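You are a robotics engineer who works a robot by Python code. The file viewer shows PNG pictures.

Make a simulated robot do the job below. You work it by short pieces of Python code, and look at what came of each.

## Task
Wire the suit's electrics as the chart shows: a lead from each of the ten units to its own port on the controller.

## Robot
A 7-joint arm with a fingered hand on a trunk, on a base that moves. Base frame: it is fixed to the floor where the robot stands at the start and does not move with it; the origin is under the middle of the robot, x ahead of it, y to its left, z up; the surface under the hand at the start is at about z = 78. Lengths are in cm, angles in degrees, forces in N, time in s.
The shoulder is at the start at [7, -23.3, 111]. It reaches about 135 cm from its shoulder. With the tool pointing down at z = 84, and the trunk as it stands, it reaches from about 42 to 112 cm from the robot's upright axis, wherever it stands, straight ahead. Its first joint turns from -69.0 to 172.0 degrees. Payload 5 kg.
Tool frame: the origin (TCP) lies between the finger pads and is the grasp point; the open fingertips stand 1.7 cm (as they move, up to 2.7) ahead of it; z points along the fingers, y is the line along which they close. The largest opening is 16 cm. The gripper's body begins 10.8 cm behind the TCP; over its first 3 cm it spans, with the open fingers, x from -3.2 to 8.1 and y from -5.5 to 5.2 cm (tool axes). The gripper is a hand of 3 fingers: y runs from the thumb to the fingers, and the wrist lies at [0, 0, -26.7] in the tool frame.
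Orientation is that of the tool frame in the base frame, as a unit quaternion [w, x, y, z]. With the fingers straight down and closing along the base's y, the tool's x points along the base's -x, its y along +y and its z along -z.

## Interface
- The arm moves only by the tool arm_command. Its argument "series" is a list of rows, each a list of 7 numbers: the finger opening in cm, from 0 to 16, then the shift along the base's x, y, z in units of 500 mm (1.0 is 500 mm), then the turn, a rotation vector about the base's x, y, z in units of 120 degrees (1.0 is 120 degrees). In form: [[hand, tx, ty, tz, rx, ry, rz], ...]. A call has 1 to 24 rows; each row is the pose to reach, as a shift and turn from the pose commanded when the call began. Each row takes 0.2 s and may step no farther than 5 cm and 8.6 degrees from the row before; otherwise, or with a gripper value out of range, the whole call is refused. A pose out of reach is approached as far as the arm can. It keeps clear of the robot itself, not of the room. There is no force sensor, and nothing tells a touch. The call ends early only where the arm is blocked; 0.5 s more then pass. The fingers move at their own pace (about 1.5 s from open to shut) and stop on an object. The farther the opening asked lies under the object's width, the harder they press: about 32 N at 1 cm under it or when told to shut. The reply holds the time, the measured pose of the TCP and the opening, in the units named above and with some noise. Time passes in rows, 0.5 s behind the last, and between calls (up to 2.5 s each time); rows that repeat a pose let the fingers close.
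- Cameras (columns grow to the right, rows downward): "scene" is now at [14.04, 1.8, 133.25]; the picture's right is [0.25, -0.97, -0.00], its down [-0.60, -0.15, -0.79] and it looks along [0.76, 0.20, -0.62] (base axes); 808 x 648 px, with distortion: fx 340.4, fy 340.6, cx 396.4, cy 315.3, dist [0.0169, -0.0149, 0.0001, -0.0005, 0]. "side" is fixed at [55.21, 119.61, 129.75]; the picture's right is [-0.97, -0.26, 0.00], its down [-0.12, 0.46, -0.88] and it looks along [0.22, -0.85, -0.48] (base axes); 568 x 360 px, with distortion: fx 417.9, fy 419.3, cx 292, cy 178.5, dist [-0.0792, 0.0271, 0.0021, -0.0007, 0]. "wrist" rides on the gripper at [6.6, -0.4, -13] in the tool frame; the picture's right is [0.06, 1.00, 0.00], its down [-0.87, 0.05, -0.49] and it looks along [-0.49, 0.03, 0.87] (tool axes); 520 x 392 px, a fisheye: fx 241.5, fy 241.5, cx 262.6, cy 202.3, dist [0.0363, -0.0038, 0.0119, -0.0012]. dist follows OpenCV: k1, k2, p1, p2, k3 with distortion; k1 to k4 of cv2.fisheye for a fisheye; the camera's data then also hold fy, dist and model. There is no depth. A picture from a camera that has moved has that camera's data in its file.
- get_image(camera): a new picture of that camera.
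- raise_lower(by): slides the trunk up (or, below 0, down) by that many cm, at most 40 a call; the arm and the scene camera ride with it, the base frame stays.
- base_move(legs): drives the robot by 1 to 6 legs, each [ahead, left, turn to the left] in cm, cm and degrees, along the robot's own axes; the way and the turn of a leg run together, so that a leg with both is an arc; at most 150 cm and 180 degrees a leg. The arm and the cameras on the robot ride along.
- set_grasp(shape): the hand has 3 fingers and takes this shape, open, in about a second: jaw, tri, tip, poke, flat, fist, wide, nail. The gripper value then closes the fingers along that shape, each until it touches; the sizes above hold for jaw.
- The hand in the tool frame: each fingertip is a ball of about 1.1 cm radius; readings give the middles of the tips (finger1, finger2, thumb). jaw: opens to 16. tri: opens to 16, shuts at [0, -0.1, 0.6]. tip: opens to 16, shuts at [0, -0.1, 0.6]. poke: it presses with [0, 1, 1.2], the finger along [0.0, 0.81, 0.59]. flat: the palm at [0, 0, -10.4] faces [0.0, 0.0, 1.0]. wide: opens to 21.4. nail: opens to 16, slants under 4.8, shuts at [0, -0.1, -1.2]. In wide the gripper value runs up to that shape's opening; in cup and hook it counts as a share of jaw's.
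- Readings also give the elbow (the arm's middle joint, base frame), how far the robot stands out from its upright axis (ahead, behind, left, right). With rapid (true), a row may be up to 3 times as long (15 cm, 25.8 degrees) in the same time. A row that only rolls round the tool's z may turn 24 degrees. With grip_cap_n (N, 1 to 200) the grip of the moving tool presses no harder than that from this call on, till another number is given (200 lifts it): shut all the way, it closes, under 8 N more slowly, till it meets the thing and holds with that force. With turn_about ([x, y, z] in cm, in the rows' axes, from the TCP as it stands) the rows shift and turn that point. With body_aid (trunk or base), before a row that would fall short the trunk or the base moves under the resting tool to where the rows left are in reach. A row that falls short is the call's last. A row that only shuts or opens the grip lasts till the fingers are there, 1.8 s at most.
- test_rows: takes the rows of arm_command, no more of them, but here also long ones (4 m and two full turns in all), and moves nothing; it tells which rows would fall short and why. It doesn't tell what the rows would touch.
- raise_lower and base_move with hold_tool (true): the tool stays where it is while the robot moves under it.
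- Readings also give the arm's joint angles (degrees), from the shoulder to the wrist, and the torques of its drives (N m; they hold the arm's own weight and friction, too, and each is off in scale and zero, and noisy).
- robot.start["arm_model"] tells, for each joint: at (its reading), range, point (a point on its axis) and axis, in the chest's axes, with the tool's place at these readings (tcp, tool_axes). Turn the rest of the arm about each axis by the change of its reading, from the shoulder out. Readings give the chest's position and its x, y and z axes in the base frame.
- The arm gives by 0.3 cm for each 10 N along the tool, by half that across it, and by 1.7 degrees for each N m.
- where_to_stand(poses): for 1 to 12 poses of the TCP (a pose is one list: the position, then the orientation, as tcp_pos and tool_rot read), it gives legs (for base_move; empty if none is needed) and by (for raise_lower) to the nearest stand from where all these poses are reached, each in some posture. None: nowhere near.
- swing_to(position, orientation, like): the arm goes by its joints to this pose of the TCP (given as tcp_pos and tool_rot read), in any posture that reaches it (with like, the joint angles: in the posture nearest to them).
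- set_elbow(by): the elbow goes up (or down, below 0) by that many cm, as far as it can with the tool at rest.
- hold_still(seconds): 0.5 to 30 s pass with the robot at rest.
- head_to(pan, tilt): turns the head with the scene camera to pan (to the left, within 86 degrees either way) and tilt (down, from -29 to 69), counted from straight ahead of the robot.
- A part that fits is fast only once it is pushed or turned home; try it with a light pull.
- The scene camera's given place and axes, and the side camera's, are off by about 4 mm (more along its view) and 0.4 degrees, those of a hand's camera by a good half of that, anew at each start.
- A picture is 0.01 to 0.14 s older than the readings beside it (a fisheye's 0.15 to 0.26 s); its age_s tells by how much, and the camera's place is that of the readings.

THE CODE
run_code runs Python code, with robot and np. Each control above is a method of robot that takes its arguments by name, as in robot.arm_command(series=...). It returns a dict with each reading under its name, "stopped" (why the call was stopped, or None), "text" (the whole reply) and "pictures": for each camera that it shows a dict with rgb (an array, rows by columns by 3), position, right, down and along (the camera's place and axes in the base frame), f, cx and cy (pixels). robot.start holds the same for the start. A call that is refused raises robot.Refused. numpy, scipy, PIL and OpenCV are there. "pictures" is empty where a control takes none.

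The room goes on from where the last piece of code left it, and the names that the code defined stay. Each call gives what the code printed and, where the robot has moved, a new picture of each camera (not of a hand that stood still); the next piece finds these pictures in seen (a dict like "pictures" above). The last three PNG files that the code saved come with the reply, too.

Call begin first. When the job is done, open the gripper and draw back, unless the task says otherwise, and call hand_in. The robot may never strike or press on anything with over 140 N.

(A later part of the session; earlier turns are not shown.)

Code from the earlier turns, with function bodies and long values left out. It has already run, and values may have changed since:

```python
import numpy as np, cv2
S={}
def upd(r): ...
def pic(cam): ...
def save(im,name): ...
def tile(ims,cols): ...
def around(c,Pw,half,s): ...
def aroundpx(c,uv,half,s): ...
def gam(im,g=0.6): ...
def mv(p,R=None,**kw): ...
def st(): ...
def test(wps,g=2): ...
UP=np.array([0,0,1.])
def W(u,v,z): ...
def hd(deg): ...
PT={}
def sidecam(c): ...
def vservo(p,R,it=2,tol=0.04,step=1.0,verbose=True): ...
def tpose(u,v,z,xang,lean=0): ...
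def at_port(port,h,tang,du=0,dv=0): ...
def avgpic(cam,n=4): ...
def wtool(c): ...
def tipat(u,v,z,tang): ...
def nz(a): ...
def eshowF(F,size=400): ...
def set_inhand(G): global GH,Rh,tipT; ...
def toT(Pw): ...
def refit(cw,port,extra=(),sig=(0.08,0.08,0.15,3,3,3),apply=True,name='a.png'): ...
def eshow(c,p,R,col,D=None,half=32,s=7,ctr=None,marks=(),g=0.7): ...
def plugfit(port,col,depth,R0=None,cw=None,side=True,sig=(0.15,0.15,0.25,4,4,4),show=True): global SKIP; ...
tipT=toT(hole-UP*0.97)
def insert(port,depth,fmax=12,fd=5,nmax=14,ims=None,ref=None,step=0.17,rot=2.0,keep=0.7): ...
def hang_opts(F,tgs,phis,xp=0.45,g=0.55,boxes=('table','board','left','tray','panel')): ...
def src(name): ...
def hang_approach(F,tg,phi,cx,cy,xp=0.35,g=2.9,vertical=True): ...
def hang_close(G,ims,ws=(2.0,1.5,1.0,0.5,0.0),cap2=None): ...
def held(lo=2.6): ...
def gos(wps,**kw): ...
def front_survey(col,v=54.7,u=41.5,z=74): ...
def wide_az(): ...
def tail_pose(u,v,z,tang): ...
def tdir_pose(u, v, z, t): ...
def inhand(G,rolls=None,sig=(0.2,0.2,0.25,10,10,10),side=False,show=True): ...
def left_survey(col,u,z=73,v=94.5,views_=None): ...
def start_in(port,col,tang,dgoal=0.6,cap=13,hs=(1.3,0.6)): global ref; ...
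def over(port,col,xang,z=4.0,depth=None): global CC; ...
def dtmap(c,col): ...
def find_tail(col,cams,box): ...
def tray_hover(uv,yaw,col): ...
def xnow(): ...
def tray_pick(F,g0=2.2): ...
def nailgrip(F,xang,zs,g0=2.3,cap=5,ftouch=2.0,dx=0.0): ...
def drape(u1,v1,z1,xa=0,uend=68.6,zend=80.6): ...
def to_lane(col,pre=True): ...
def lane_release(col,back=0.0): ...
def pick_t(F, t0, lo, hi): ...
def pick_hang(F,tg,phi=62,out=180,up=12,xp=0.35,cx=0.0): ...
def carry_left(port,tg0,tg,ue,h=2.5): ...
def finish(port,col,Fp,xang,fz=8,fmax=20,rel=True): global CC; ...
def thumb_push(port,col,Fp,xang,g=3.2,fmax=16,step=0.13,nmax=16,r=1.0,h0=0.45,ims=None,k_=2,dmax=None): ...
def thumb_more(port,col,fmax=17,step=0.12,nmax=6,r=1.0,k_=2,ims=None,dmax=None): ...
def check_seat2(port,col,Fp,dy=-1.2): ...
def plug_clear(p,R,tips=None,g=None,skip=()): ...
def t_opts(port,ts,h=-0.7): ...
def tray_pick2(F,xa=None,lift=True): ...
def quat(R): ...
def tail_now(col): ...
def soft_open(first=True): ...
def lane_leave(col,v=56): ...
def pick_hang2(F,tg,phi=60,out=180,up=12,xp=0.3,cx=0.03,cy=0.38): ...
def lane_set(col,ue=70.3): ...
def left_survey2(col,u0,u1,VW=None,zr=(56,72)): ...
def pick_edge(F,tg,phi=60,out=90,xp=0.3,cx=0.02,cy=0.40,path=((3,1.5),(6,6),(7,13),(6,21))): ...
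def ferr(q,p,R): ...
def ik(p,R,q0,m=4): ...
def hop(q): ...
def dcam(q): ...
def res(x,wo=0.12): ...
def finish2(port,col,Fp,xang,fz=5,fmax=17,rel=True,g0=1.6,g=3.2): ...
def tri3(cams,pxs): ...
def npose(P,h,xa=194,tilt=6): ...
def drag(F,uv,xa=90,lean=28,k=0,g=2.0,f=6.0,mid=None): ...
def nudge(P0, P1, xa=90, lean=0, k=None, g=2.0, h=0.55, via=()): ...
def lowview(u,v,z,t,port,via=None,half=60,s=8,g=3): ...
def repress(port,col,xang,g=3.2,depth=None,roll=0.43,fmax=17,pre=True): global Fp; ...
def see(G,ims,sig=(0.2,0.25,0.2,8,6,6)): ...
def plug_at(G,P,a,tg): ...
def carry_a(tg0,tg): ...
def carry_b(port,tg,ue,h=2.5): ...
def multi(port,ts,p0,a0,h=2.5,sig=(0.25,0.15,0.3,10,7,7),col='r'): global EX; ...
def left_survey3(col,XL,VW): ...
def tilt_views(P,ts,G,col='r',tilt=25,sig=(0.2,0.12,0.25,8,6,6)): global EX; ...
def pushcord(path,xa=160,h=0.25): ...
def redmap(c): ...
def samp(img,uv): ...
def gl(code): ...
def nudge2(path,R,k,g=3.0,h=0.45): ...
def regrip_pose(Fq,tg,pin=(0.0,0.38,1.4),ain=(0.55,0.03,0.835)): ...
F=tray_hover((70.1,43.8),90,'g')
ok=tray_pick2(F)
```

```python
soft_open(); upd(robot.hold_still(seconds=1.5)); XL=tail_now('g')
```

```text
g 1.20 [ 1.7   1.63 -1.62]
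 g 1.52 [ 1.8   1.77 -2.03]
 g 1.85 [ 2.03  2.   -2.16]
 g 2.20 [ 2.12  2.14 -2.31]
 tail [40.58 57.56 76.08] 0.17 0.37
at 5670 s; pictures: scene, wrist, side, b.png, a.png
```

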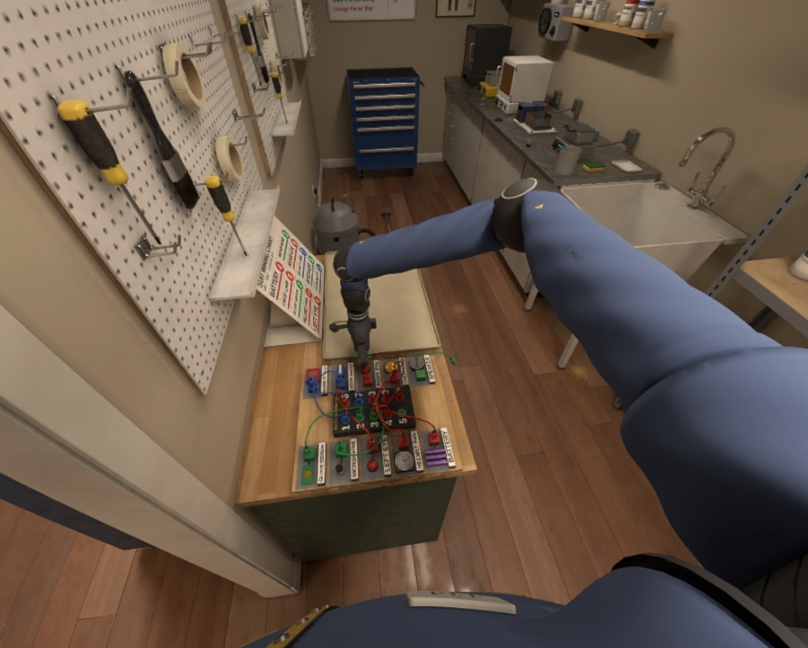

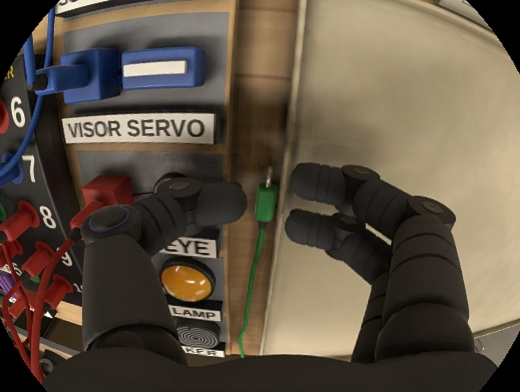

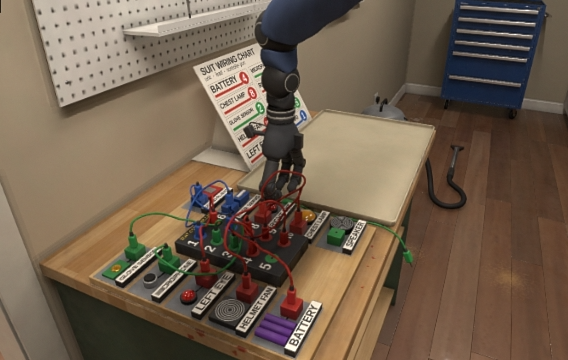

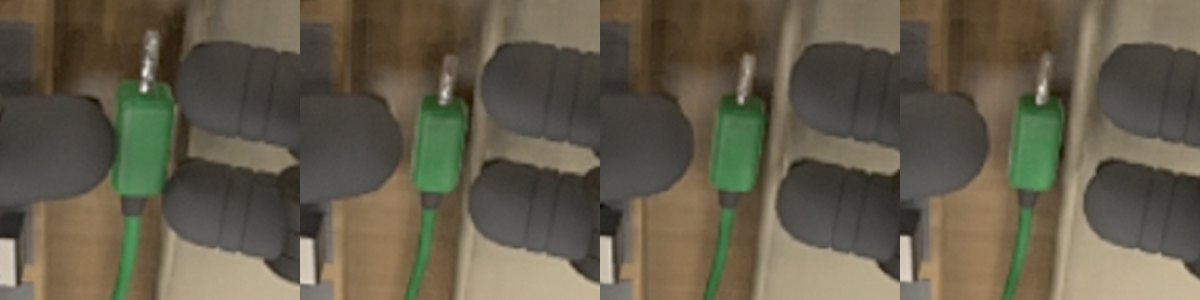

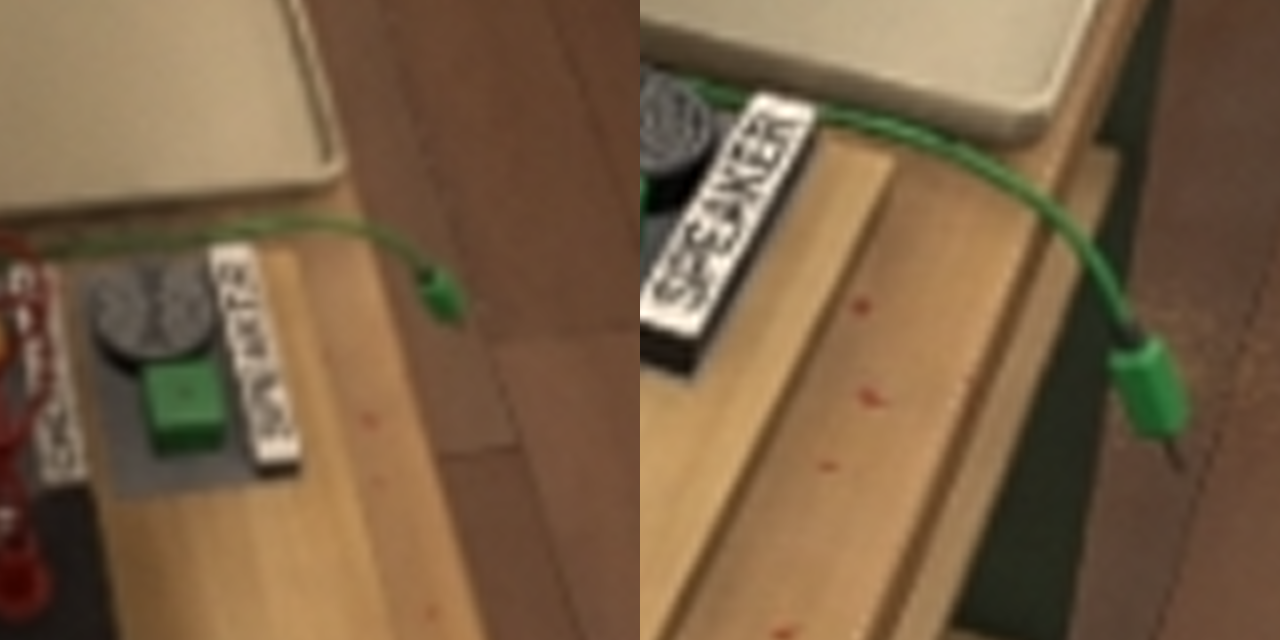

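```python
F=lane_leave('g',v=57)
hang_opts(F,range(150,231,10),(50,55,60),xp=0.4)
```

```text
(247.0, 180.0) 7.639999866485596 [41.2  55.12 73.07]
 plug [40.52 55.15 73.73] a [-0.43  0.03 -0.9 ] w [-0.24 -0.97  0.08] [163, 167, 165] rms 0.23 sd [0.05 0.04 0.04 1.27 0.37 0.21] [428, 428, 427, 409, 408]
150 roll -18 [(50, -0.61, 0.08, 0.15), (55, -0.89, 0.02, 0.18), (60, -1.17, -0.02, 0.23)]
160 roll -7 [(50, 0.01, 0.04, 0.08), (55, -0.13, 0.02, 0.11), (60, -0.45, 0.0, 0.14)]
170 roll 4 [(50, 0.72, -0.04, 0.07), (55, 0.53, -0.02, 0.1), (60, 0.35, 0.0, 0.13)]
180 roll 15 [(50, 1.19, -0.08, 0.13), (55, 1.13, -0.02, 0.16), (60, 1.01, 0.0, 0.2)]
190 roll 26 [(50, 1.45, -0.04, 0.25), (55, 1.4, 0.02, 0.28), (60, 1.38, 0.06, 0.32)]
200 roll 37 [(50, 1.35, 0.0, 0.34), (55, 0.89, 0.02, 0.38), (60, 0.43, 0.04, 0.41)]
210 roll 47 [(50, 0.17, 0.0, 0.36), (55, -0.25, -0.02, 0.4), (60, -0.7, -0.02, 0.43)]
220 roll 58 [(50, -0.93, 0.02, 0.3), (55, -1.31, -0.02, 0.35), (60, -1.69, -0.06, 0.38)]
230 roll 67 [(50, -1.91, 0.06, 0.21), (55, -2.25, 0.0, 0.25), (60, -2.23, -0.04, 0.28)]
at 5690 s; pictures: scene, wrist, side, a.png
```

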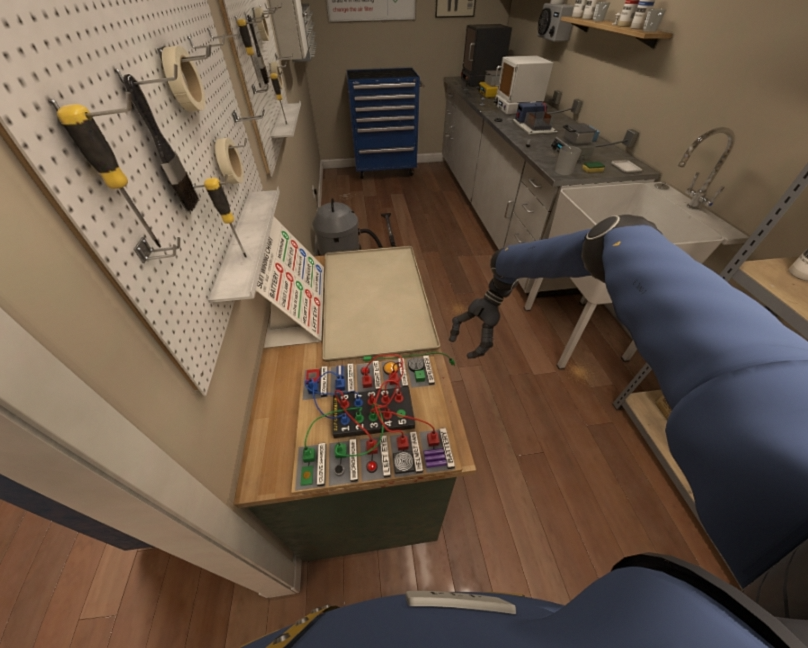

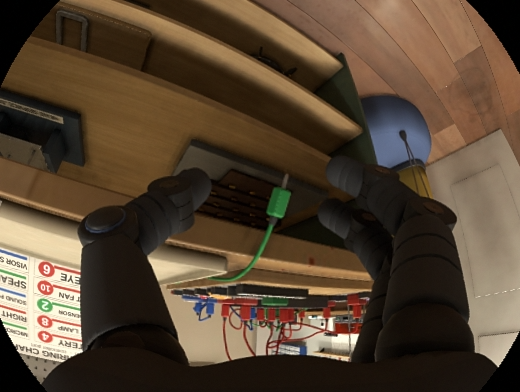

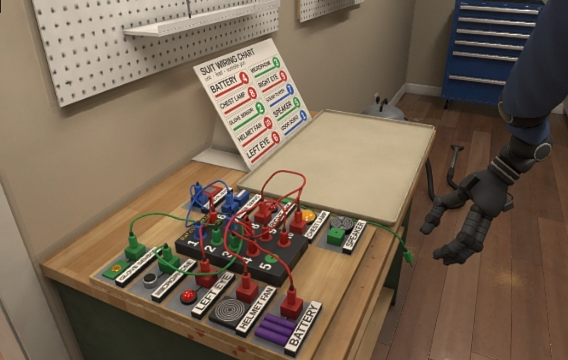

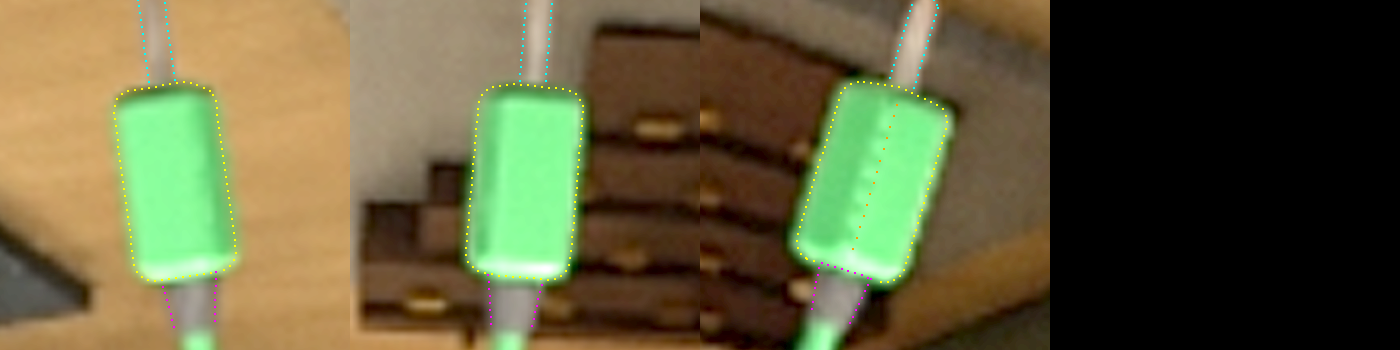

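```python
G,ims=hang_approach(F,190,55,0.02,0.28,xp=0.35,g=2.8,vertical=False)
G=hang_close(G,ims,ws=(1.7,1.2,0.7,0.0),cap2=5.5)
```

```text
refit [40.62 55.08 73.71] [-0.43  0.04 -0.9 ] [-0.21 -0.98  0.06] [197, 161, 166, 166] 0.23
 in hand [0.02 0.32 0.97] a [0.58 0.   0.81] w [ 0.3  -0.93 -0.21] [230] rms 0.15 [(np.float64(161.1), 0.0, 0.0), (np.float64(161.1), 0.0, 0.0), (np.float64(161.1), 0.0, 0.0)]
 want [0.22 0.28 0.83]
1.7 [ 1.87  2.06 -2.  ]
1.2 [ 1.7   1.7  -1.82]
0.7 [ 1.35  1.5  -1.52]
0.0 [ 1.35  1.5  -1.52]
[ 1.28  1.5  -1.52]
 in hand [0.02 0.23 0.94] a [ 0.58 -0.03  0.81] w [ 0.31 -0.92 -0.25] [158] rms 0.20 [(np.float64(114.8), 0.0, 0.0), (np.float64(114.7), 0.01, 0.1), (np.float64(114.3), 0.0, 0.3), (np.float64(114.2), 0.01, 0.5), (np.float64(113.8), 0.09, 4.1)]
at 5704 s; pictures: scene, wrist, side, a.png
```

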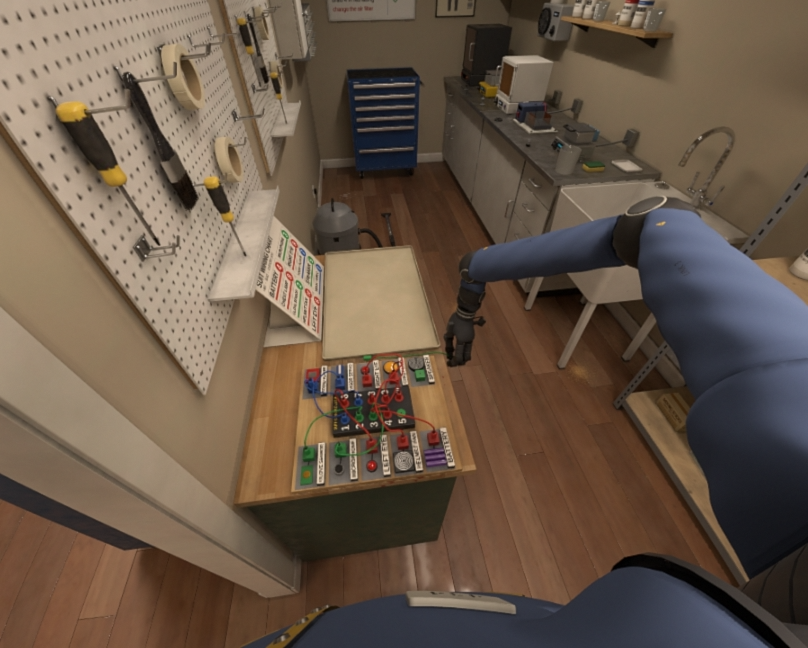

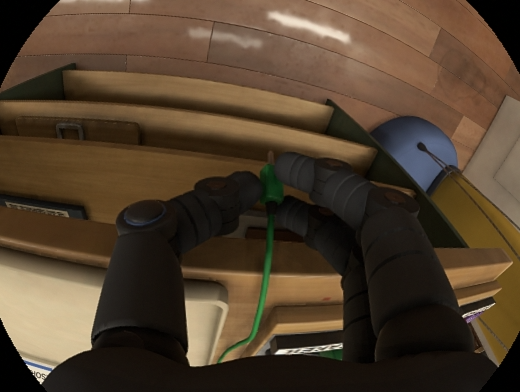

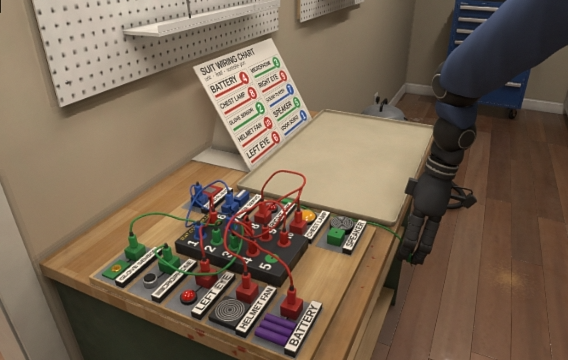

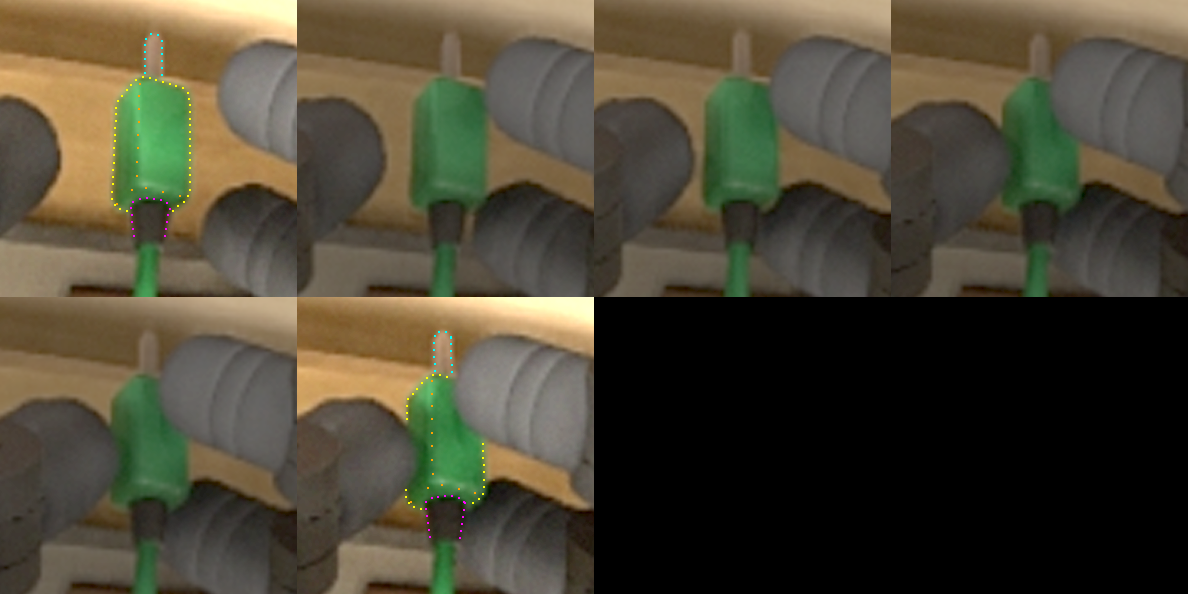

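```python
mv(S['cp']+UP*4-hd(0)*0.5,step=0.8); mv(S['cp']+UP*6+hd(0)*1.0,step=1.0)
set_inhand(G); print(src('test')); print(S['tips'][:,1])
t_opts('speaker',(90,110,130,200,230,250,270,290),h=-1.0)
```

```text
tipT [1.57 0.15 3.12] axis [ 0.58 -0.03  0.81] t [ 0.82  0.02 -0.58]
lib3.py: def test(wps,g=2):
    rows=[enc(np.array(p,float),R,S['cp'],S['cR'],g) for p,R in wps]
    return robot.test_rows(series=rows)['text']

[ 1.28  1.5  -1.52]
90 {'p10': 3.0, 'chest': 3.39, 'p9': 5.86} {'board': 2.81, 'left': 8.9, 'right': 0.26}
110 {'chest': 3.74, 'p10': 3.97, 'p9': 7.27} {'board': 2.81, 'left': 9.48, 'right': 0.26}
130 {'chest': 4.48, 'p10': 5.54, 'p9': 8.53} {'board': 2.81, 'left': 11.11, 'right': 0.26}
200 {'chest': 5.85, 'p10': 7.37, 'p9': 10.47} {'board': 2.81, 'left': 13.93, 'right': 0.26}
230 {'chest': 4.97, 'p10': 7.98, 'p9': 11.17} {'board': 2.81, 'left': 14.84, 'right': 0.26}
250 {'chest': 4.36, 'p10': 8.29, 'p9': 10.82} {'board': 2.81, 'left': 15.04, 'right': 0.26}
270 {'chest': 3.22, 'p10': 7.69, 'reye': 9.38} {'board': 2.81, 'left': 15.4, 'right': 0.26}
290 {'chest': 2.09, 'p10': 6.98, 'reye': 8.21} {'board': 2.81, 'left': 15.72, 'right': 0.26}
at 5708 s; pictures: scene, wrist, side
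```

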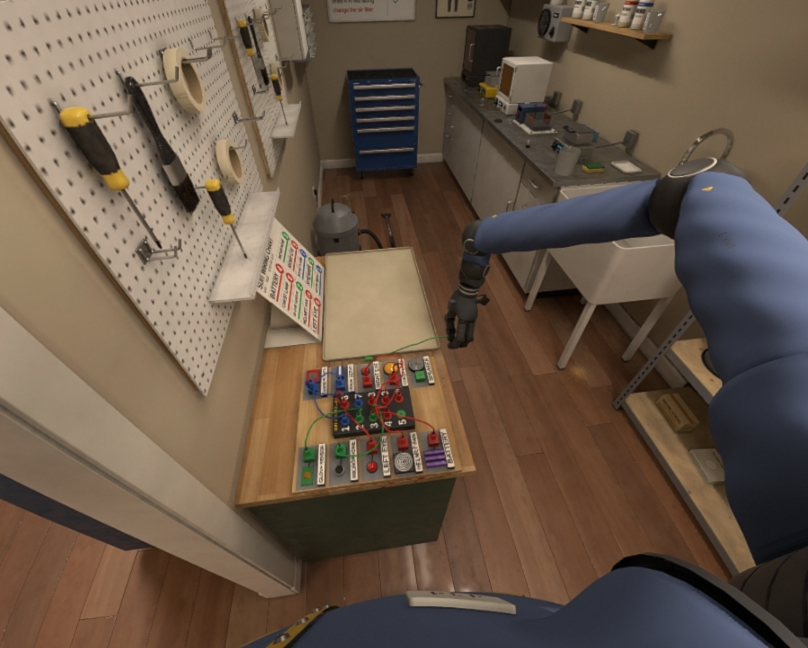

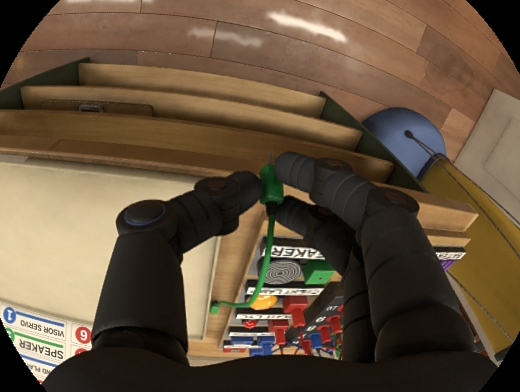

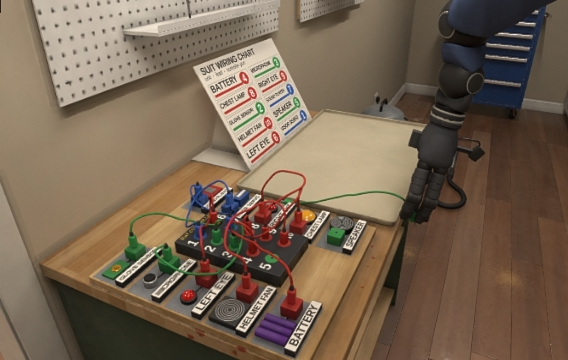

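```python
for t in (80,100,120,230,250,270,290):
    print(t,test([tipat(48,55,119,190),tipat(38,62,119,t),tipat(38,64,93,t),at_port('speaker',2,t),at_port('speaker',-1,t)],g=0)[:420].replace('\n',' '))
```

```text
80 every row is in reach fingertips at the last pose, as now bent (base frame): [[65.3, 55.4, 83.3], [64.6, 52.9, 84.9], [62.2, 55.1, 84.1]]
100 every row is in reach fingertips at the last pose, as now bent (base frame): [[64.8, 55.8, 83.3], [65.0, 53.3, 84.9], [62.0, 54.5, 84.1]]
120 every row is in reach fingertips at the last pose, as now bent (base frame): [[64.2, 56.1, 83.3], [65.3, 53.8, 84.9], [62.0, 53.9, 84.1]]
230 every row is in reach fingertips at the last pose, as now bent (base frame): [[62.0, 54.1, 83.3], [63.7, 55.9, 84.9], [64.7, 52.8, 84.1]]
250 every row is in reach fingertips at the last pose, as now bent (base frame): [[62.1, 53.5, 83.3], [63.2, 55.8, 84.9], [65.2, 53.2, 84.1]]
270 would fall short: row 2, 3 (row 2: joint 3, 5 at its end (1 is at the shoulder); short by 2.9 cm and 20.0 degrees; another posture of the arm reaches the last pose; with body_aid the robot looks for a place from which the rows are in reach) fingertips at the last pose, as now bent (base frame): [[62.5, 53.0, 83.3], [62.7, 55.5, 84.9], [65.5, 53.8, 84.1]]
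290 would fall short: row 2, 3 (row 2: joint 3, 5 at its end (1 is at the shoulder); short by 4.4 cm and 40.0 degrees; another posture of the arm reaches the last pose; with body_aid the robot looks for a place from which the rows are in reach) fingertips at the last pose, as now bent (base frame): [[63.0, 52.7, 83.3], [62.4, 55.1, 84.9], [65.6, 54.4, 84.1]]
at 5708 s; pictures: scene, wrist, side
```

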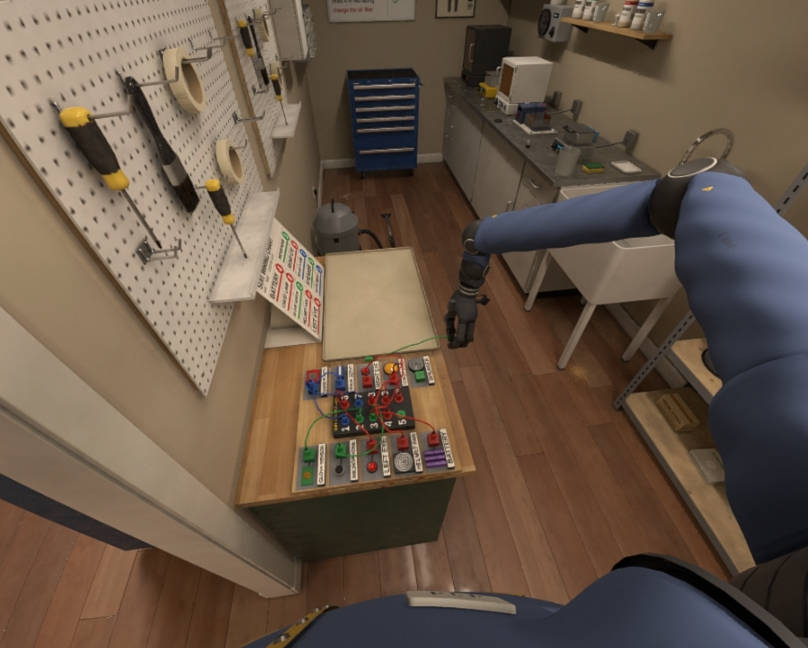

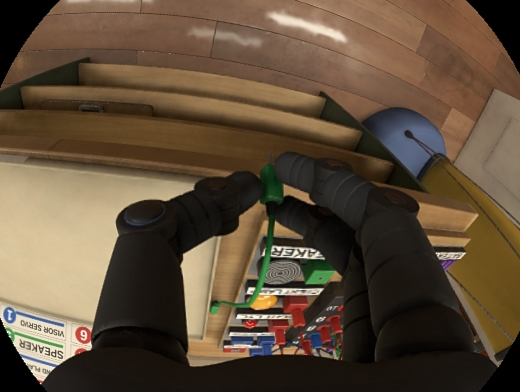

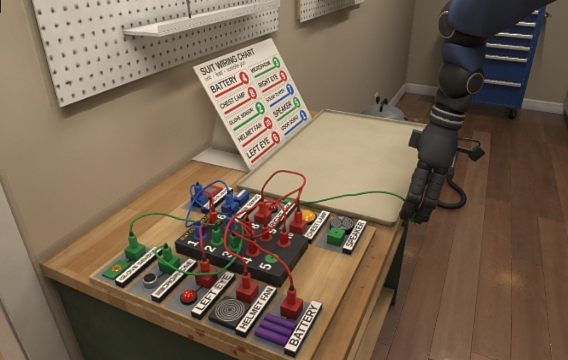

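```python
G=carry_a(190,205)
gos([tipat(42,60,119,225),tipat(37,66,117,240)],step=1.2,astep=3); upd(robot.hold_still(seconds=4)); assert held(1.6)
cs_=pic('scene'); cd=sidecam(pic('side')); print(find_tail('g',[cs_,cd],[(33,46),(62,78),(86,100)])); G=inhand(GH)
```

```text
in hand [0.07 0.2  0.86] a [ 0.59 -0.05  0.81] w [ 0.23 -0.95 -0.22] [154] [132, 123, 121, 120] [ 1.18  1.42 -1.52]
 tipT [1.64 0.06 3.02] axis [ 0.59 -0.05  0.81] t [ 0.81  0.04 -0.59]
(array([39.42, 70.62, 98.5 ]), 0.18117163541856485, np.float64(0.29417420270727607))
 in hand [0.09 0.2  0.83] a [ 0.59 -0.03  0.81] w [ 0.23 -0.95 -0.2 ] [144] [112, 101, 100, 95] [ 1.18  1.42 -1.52]
 tipT [1.66 0.12 2.98] axis [ 0.59 -0.03  0.81] t [ 0.81  0.02 -0.59]
at 5732 s; pictures: scene, wrist, side
```

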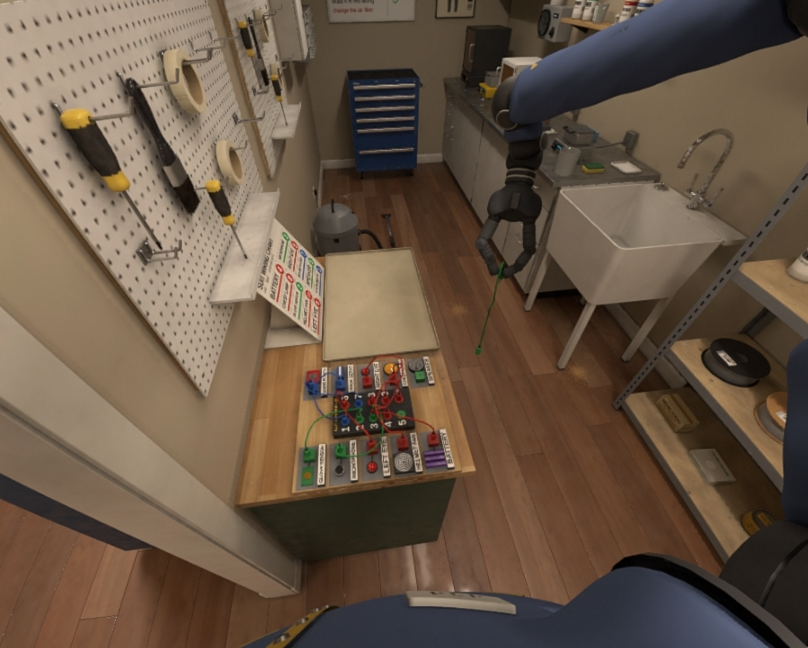

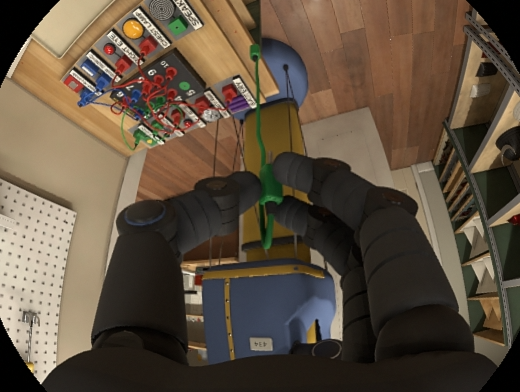

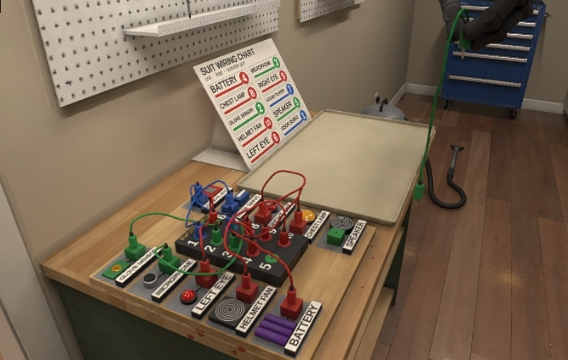

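```python
wps=[tipat(37.5,65,88,240),tipat(44,64.5,87,240),tipat(50,64.2,86,240),at_port('speaker',2.3,240)]
print(test(wps,g=0)[:200])
gos(wps[:1],step=1.6); upd(robot.hold_still(seconds=1.5)); gos(wps[1:],step=1.1,astep=3); upd(robot.hold_still(seconds=0.6))
G=inhand(GH,side=True); G=refit(S['cw'],'speaker',name='b.png'); st()
save(tile([gam(around(sidecam(avgpic('side',2)[0]),W(50,66,80),75,4),0.7),gam(aroundpx(S['cw'],(270,170),100,3),0.7)],2),'c.png')
```

```text
every row is in reach
fingertips at the last pose, as now bent (base frame): [[62.2, 53.9, 86.5], [63.6, 55.9, 88.2], [65.0, 53.1, 87.4]]
 in hand [0.08 0.21 0.85] a [ 0.56 -0.04  0.82] w [ 0.23 -0.95 -0.2 ] [166, 25] [141, 129, 127, 124] [ 1.24  1.57 -1.52]
 tipT [1.59 0.1  3.05] axis [ 0.56 -0.04  0.82] t [ 0.83  0.03 -0.56]
 fit [0.08 0.23 0.86] [ 0.56 -0.02  0.83] [132, 24] rms 0.26 [0.02 0.01 0.05 1.95 0.59 0.3 ] [(np.float64(140.2), 0.0, 0.0), (np.float64(131.8), 0.0, 0.1)] dv [0.02 0.03 0.03]
 tipT [1.59 0.17 3.06] axis [ 0.56 -0.02  0.83] t [ 0.83  0.02 -0.56]
t 5746.4 p [63.65 53.91 87.79] err [-0.2  -0.04  0.01] [-0.28 -0.21  0.24] q [  88.9   24.6 -124.9   74.2  -64.    43.  -102.4] g 0.76
at 5747 s; pictures: scene, wrist, side, b.png, c.png
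```

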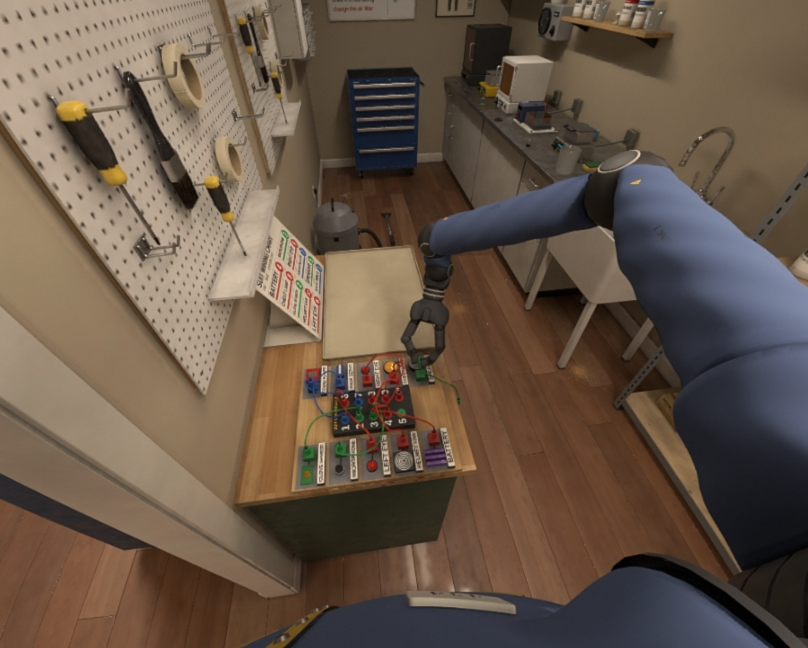

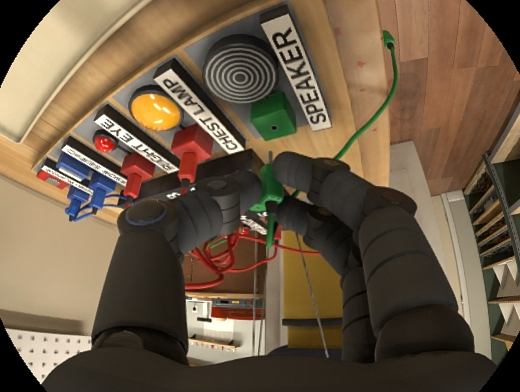

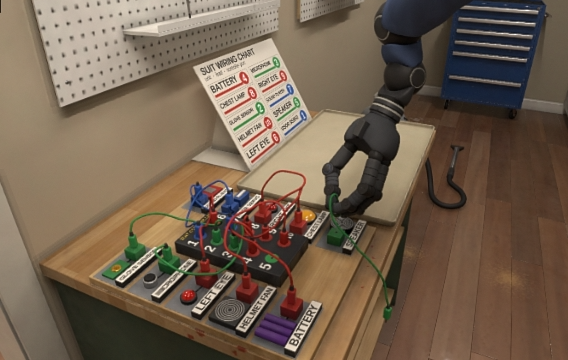

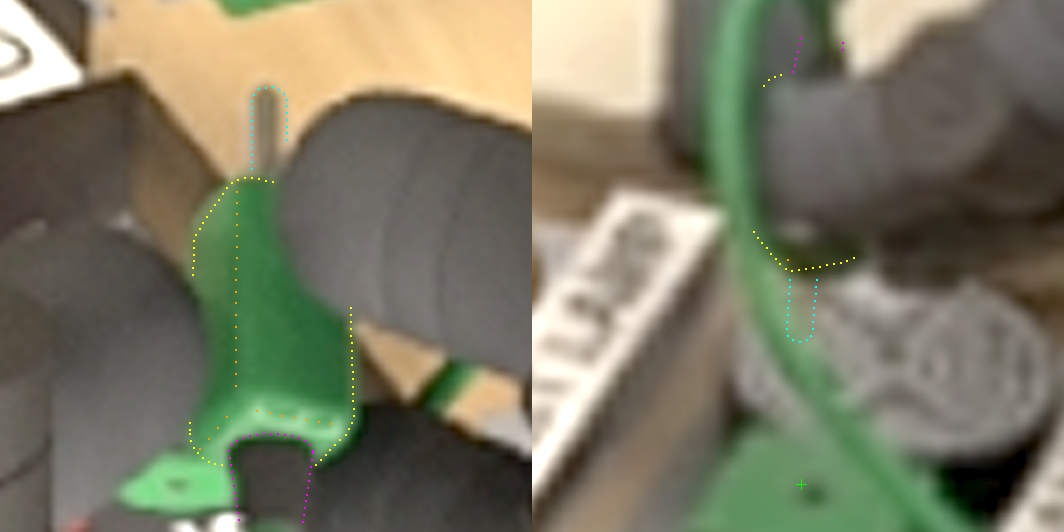

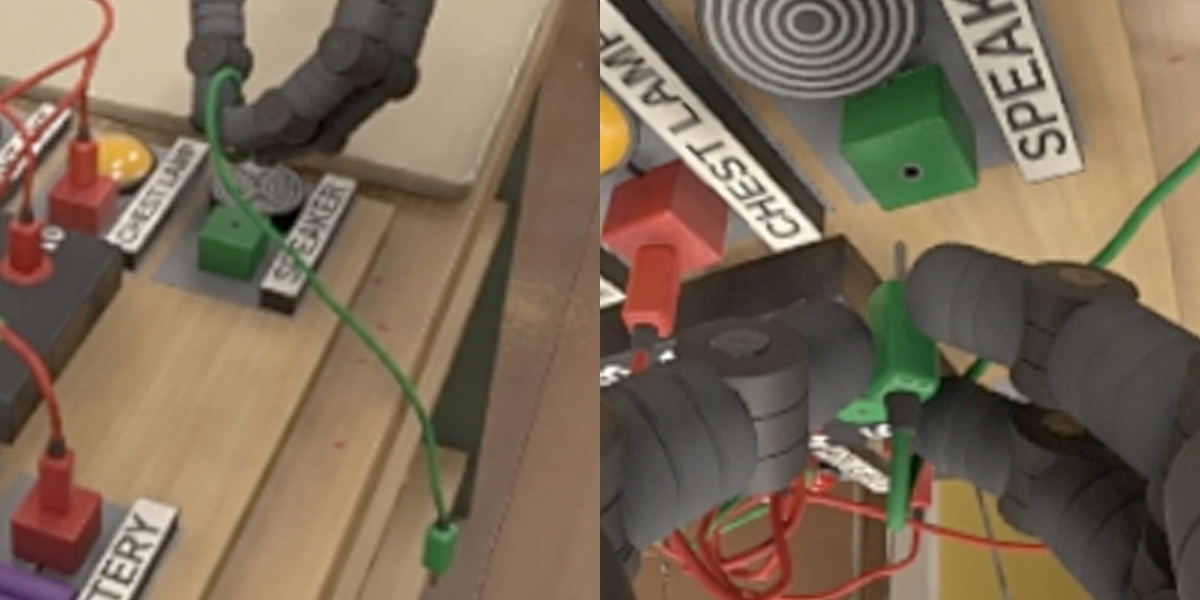

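```python
G=multi('speaker',(238,222,205),GH['p'],GH['R'][:,0],h=1.6,sig=(0.12,0.1,0.15,5,4,4),col='g')
```

```text
[ 1.24  1.57 -1.52]
[ 1.24  1.57 -1.52]
[ 1.24  1.57 -1.52]
[0.09 0.2  0.82] [ 0.55 -0.04  0.83] [ 0.8   0.31 -0.51] [168, 160, 154, 18, 13, 11] 400.9 [1.56 0.1  3.05]
[-0.02  0.22  1.06] [ 0.56 -0.02  0.82] [ 0.59  0.71 -0.38] [138, 142, 139, 11, 14, 15] 383.6 [1.49 0.16 3.26]
[0.12 0.21 0.77] [ 0.55 -0.03  0.84] [ 0.82  0.21 -0.53] [139, 131, 140, 14, 13, 8] 364.7 [1.58 0.13 3.  ]
[0.07 0.22 0.89] [ 0.56 -0.02  0.83] [ 0.36  0.91 -0.22] [131, 135, 125, 21, 13, 13] 359.1 [1.58 0.16 3.1 ]
at 5755 s; pictures: scene, wrist, side, a.png
```

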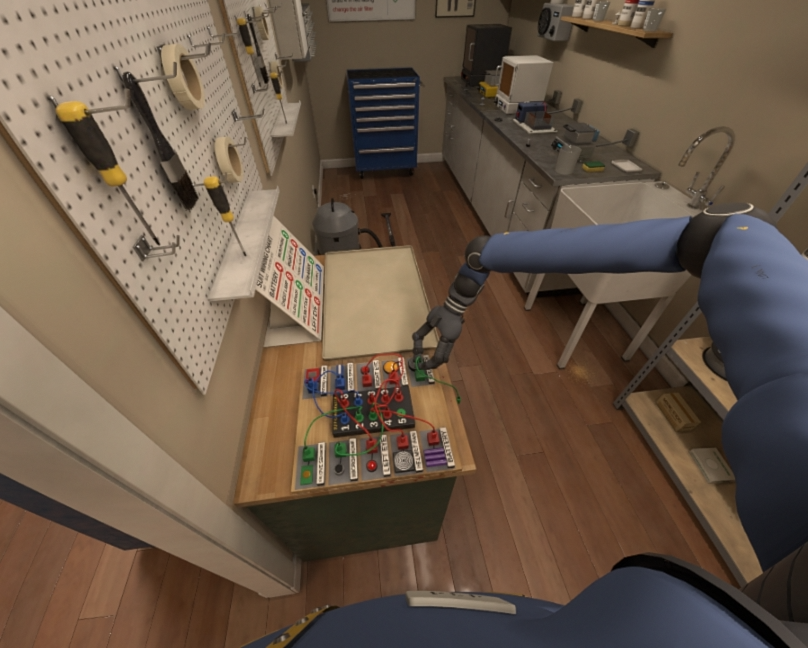

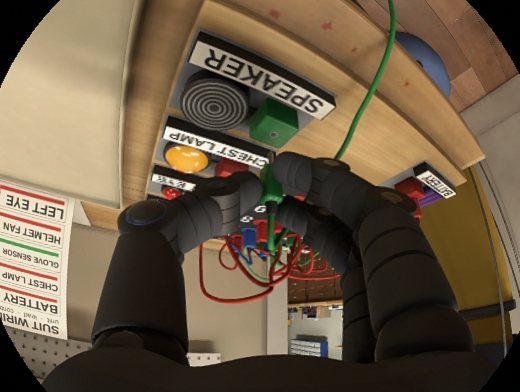

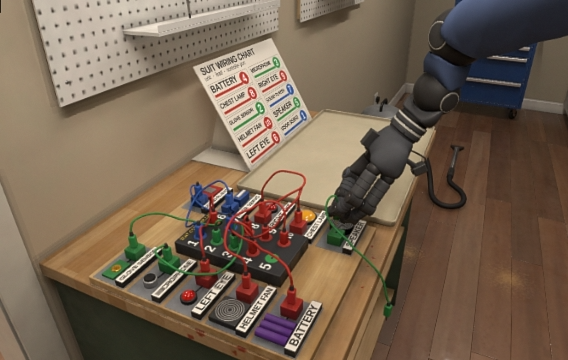

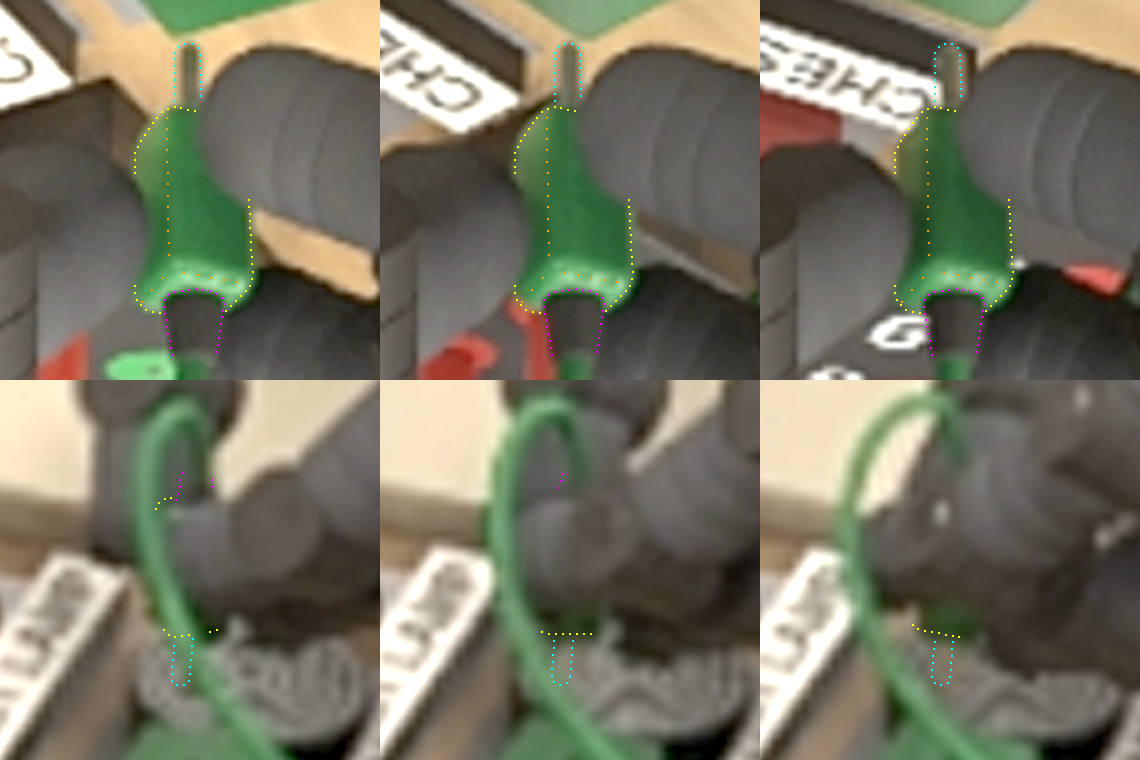

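```python
set_inhand(G)
vservo(*at_port('speaker',0.7,215),it=1,verbose=False)
cw=vservo(*at_port('speaker',0.15,215),it=2); ct=wtool(cw)
save(tile([eshow(ct,GH['p'],GH['R'],'g',half=38,s=7,ctr=(270,170),marks=[toT(W(*PT['speaker']))]),gam(around(sidecam(avgpic('side',2)[0]),W(*PT['speaker'])+UP*1,19,14),0.7)],2),'b.png')
```

```text
tipT [1.56 0.1  3.05] axis [ 0.55 -0.04  0.83] t [ 0.83  0.03 -0.55]
  vservo [-0.41  0.03 -0.12] [-0.29 -0.05 -0.42] 14
  vservo [-0.01  0.   -0.01] [-0.29 -0.08 -0.43] 13
at 5762 s; pictures: scene, wrist, side, b.png
```

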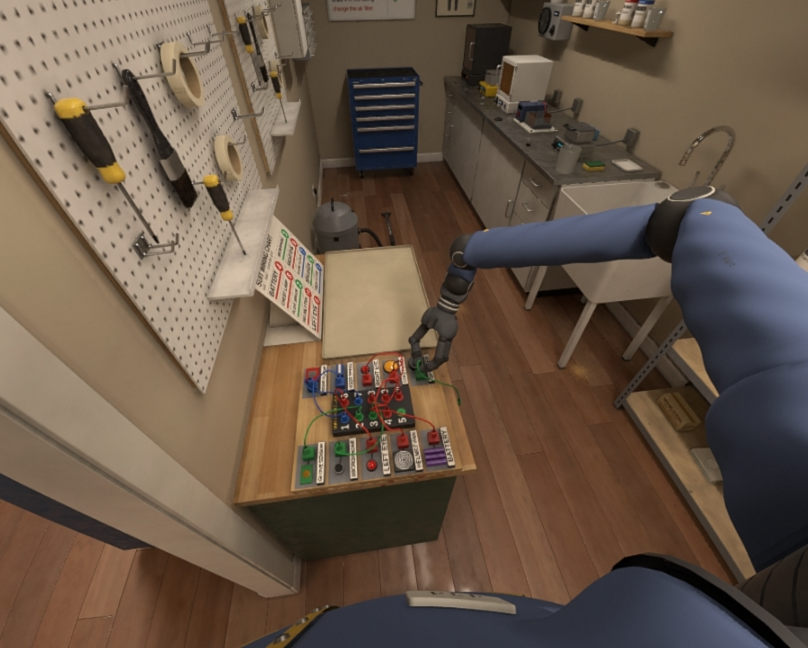

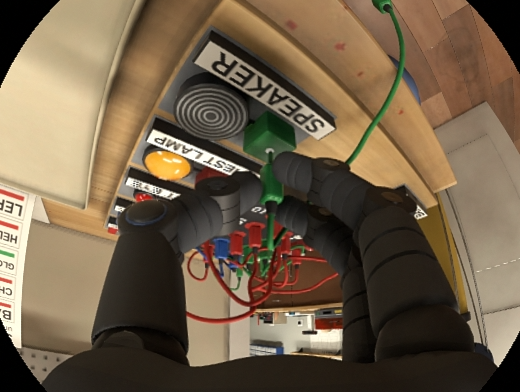

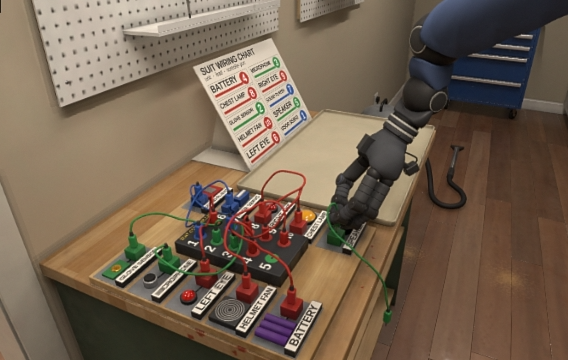

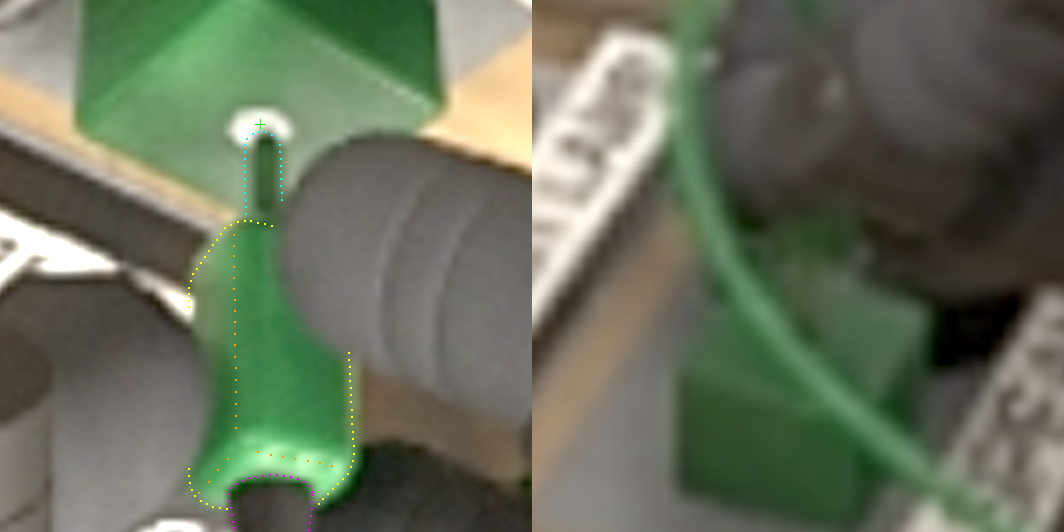

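```python
tipT=tipT+np.array([0,0.03,0]); ims=[]
log=insert('speaker',0.5,fmax=6.5,fd=3.5,nmax=6,ims=ims,step=0.15,rot=0); ref=S['ref']
Fp=plugfit('speaker','g',max(log[-1][0],0),R0=S['vR']@GH['R'],cw=S['cw']); ims+=eshowF(Fp,288)
save(tile(ims,5),'a.png')
```

```text
d -0.04 F -0.1 [-0.06  0.05] [ 1.24  1.57 -1.52]
  d 0.11 F -0.8 [-0.02  0.02] [ 1.24  1.57 -1.52]
  d 0.16 F -0.1 [ 0.   -0.01] [ 1.24  1.57 -1.52]
  d 0.36 F 2.5 [-0.32  0.2 ] [ 1.24  1.57 -1.52]
  d 0.61 F -0.7 [ 0.2  -0.07] [ 1.08  1.36 -1.4 ]
  depth 0.29 axis [-0.09  0.04 -1.  ] n [-0.32  0.95  0.07] [104, 9] sdz 0.03
at 5769 s; pictures: scene, wrist, side, a.png
```

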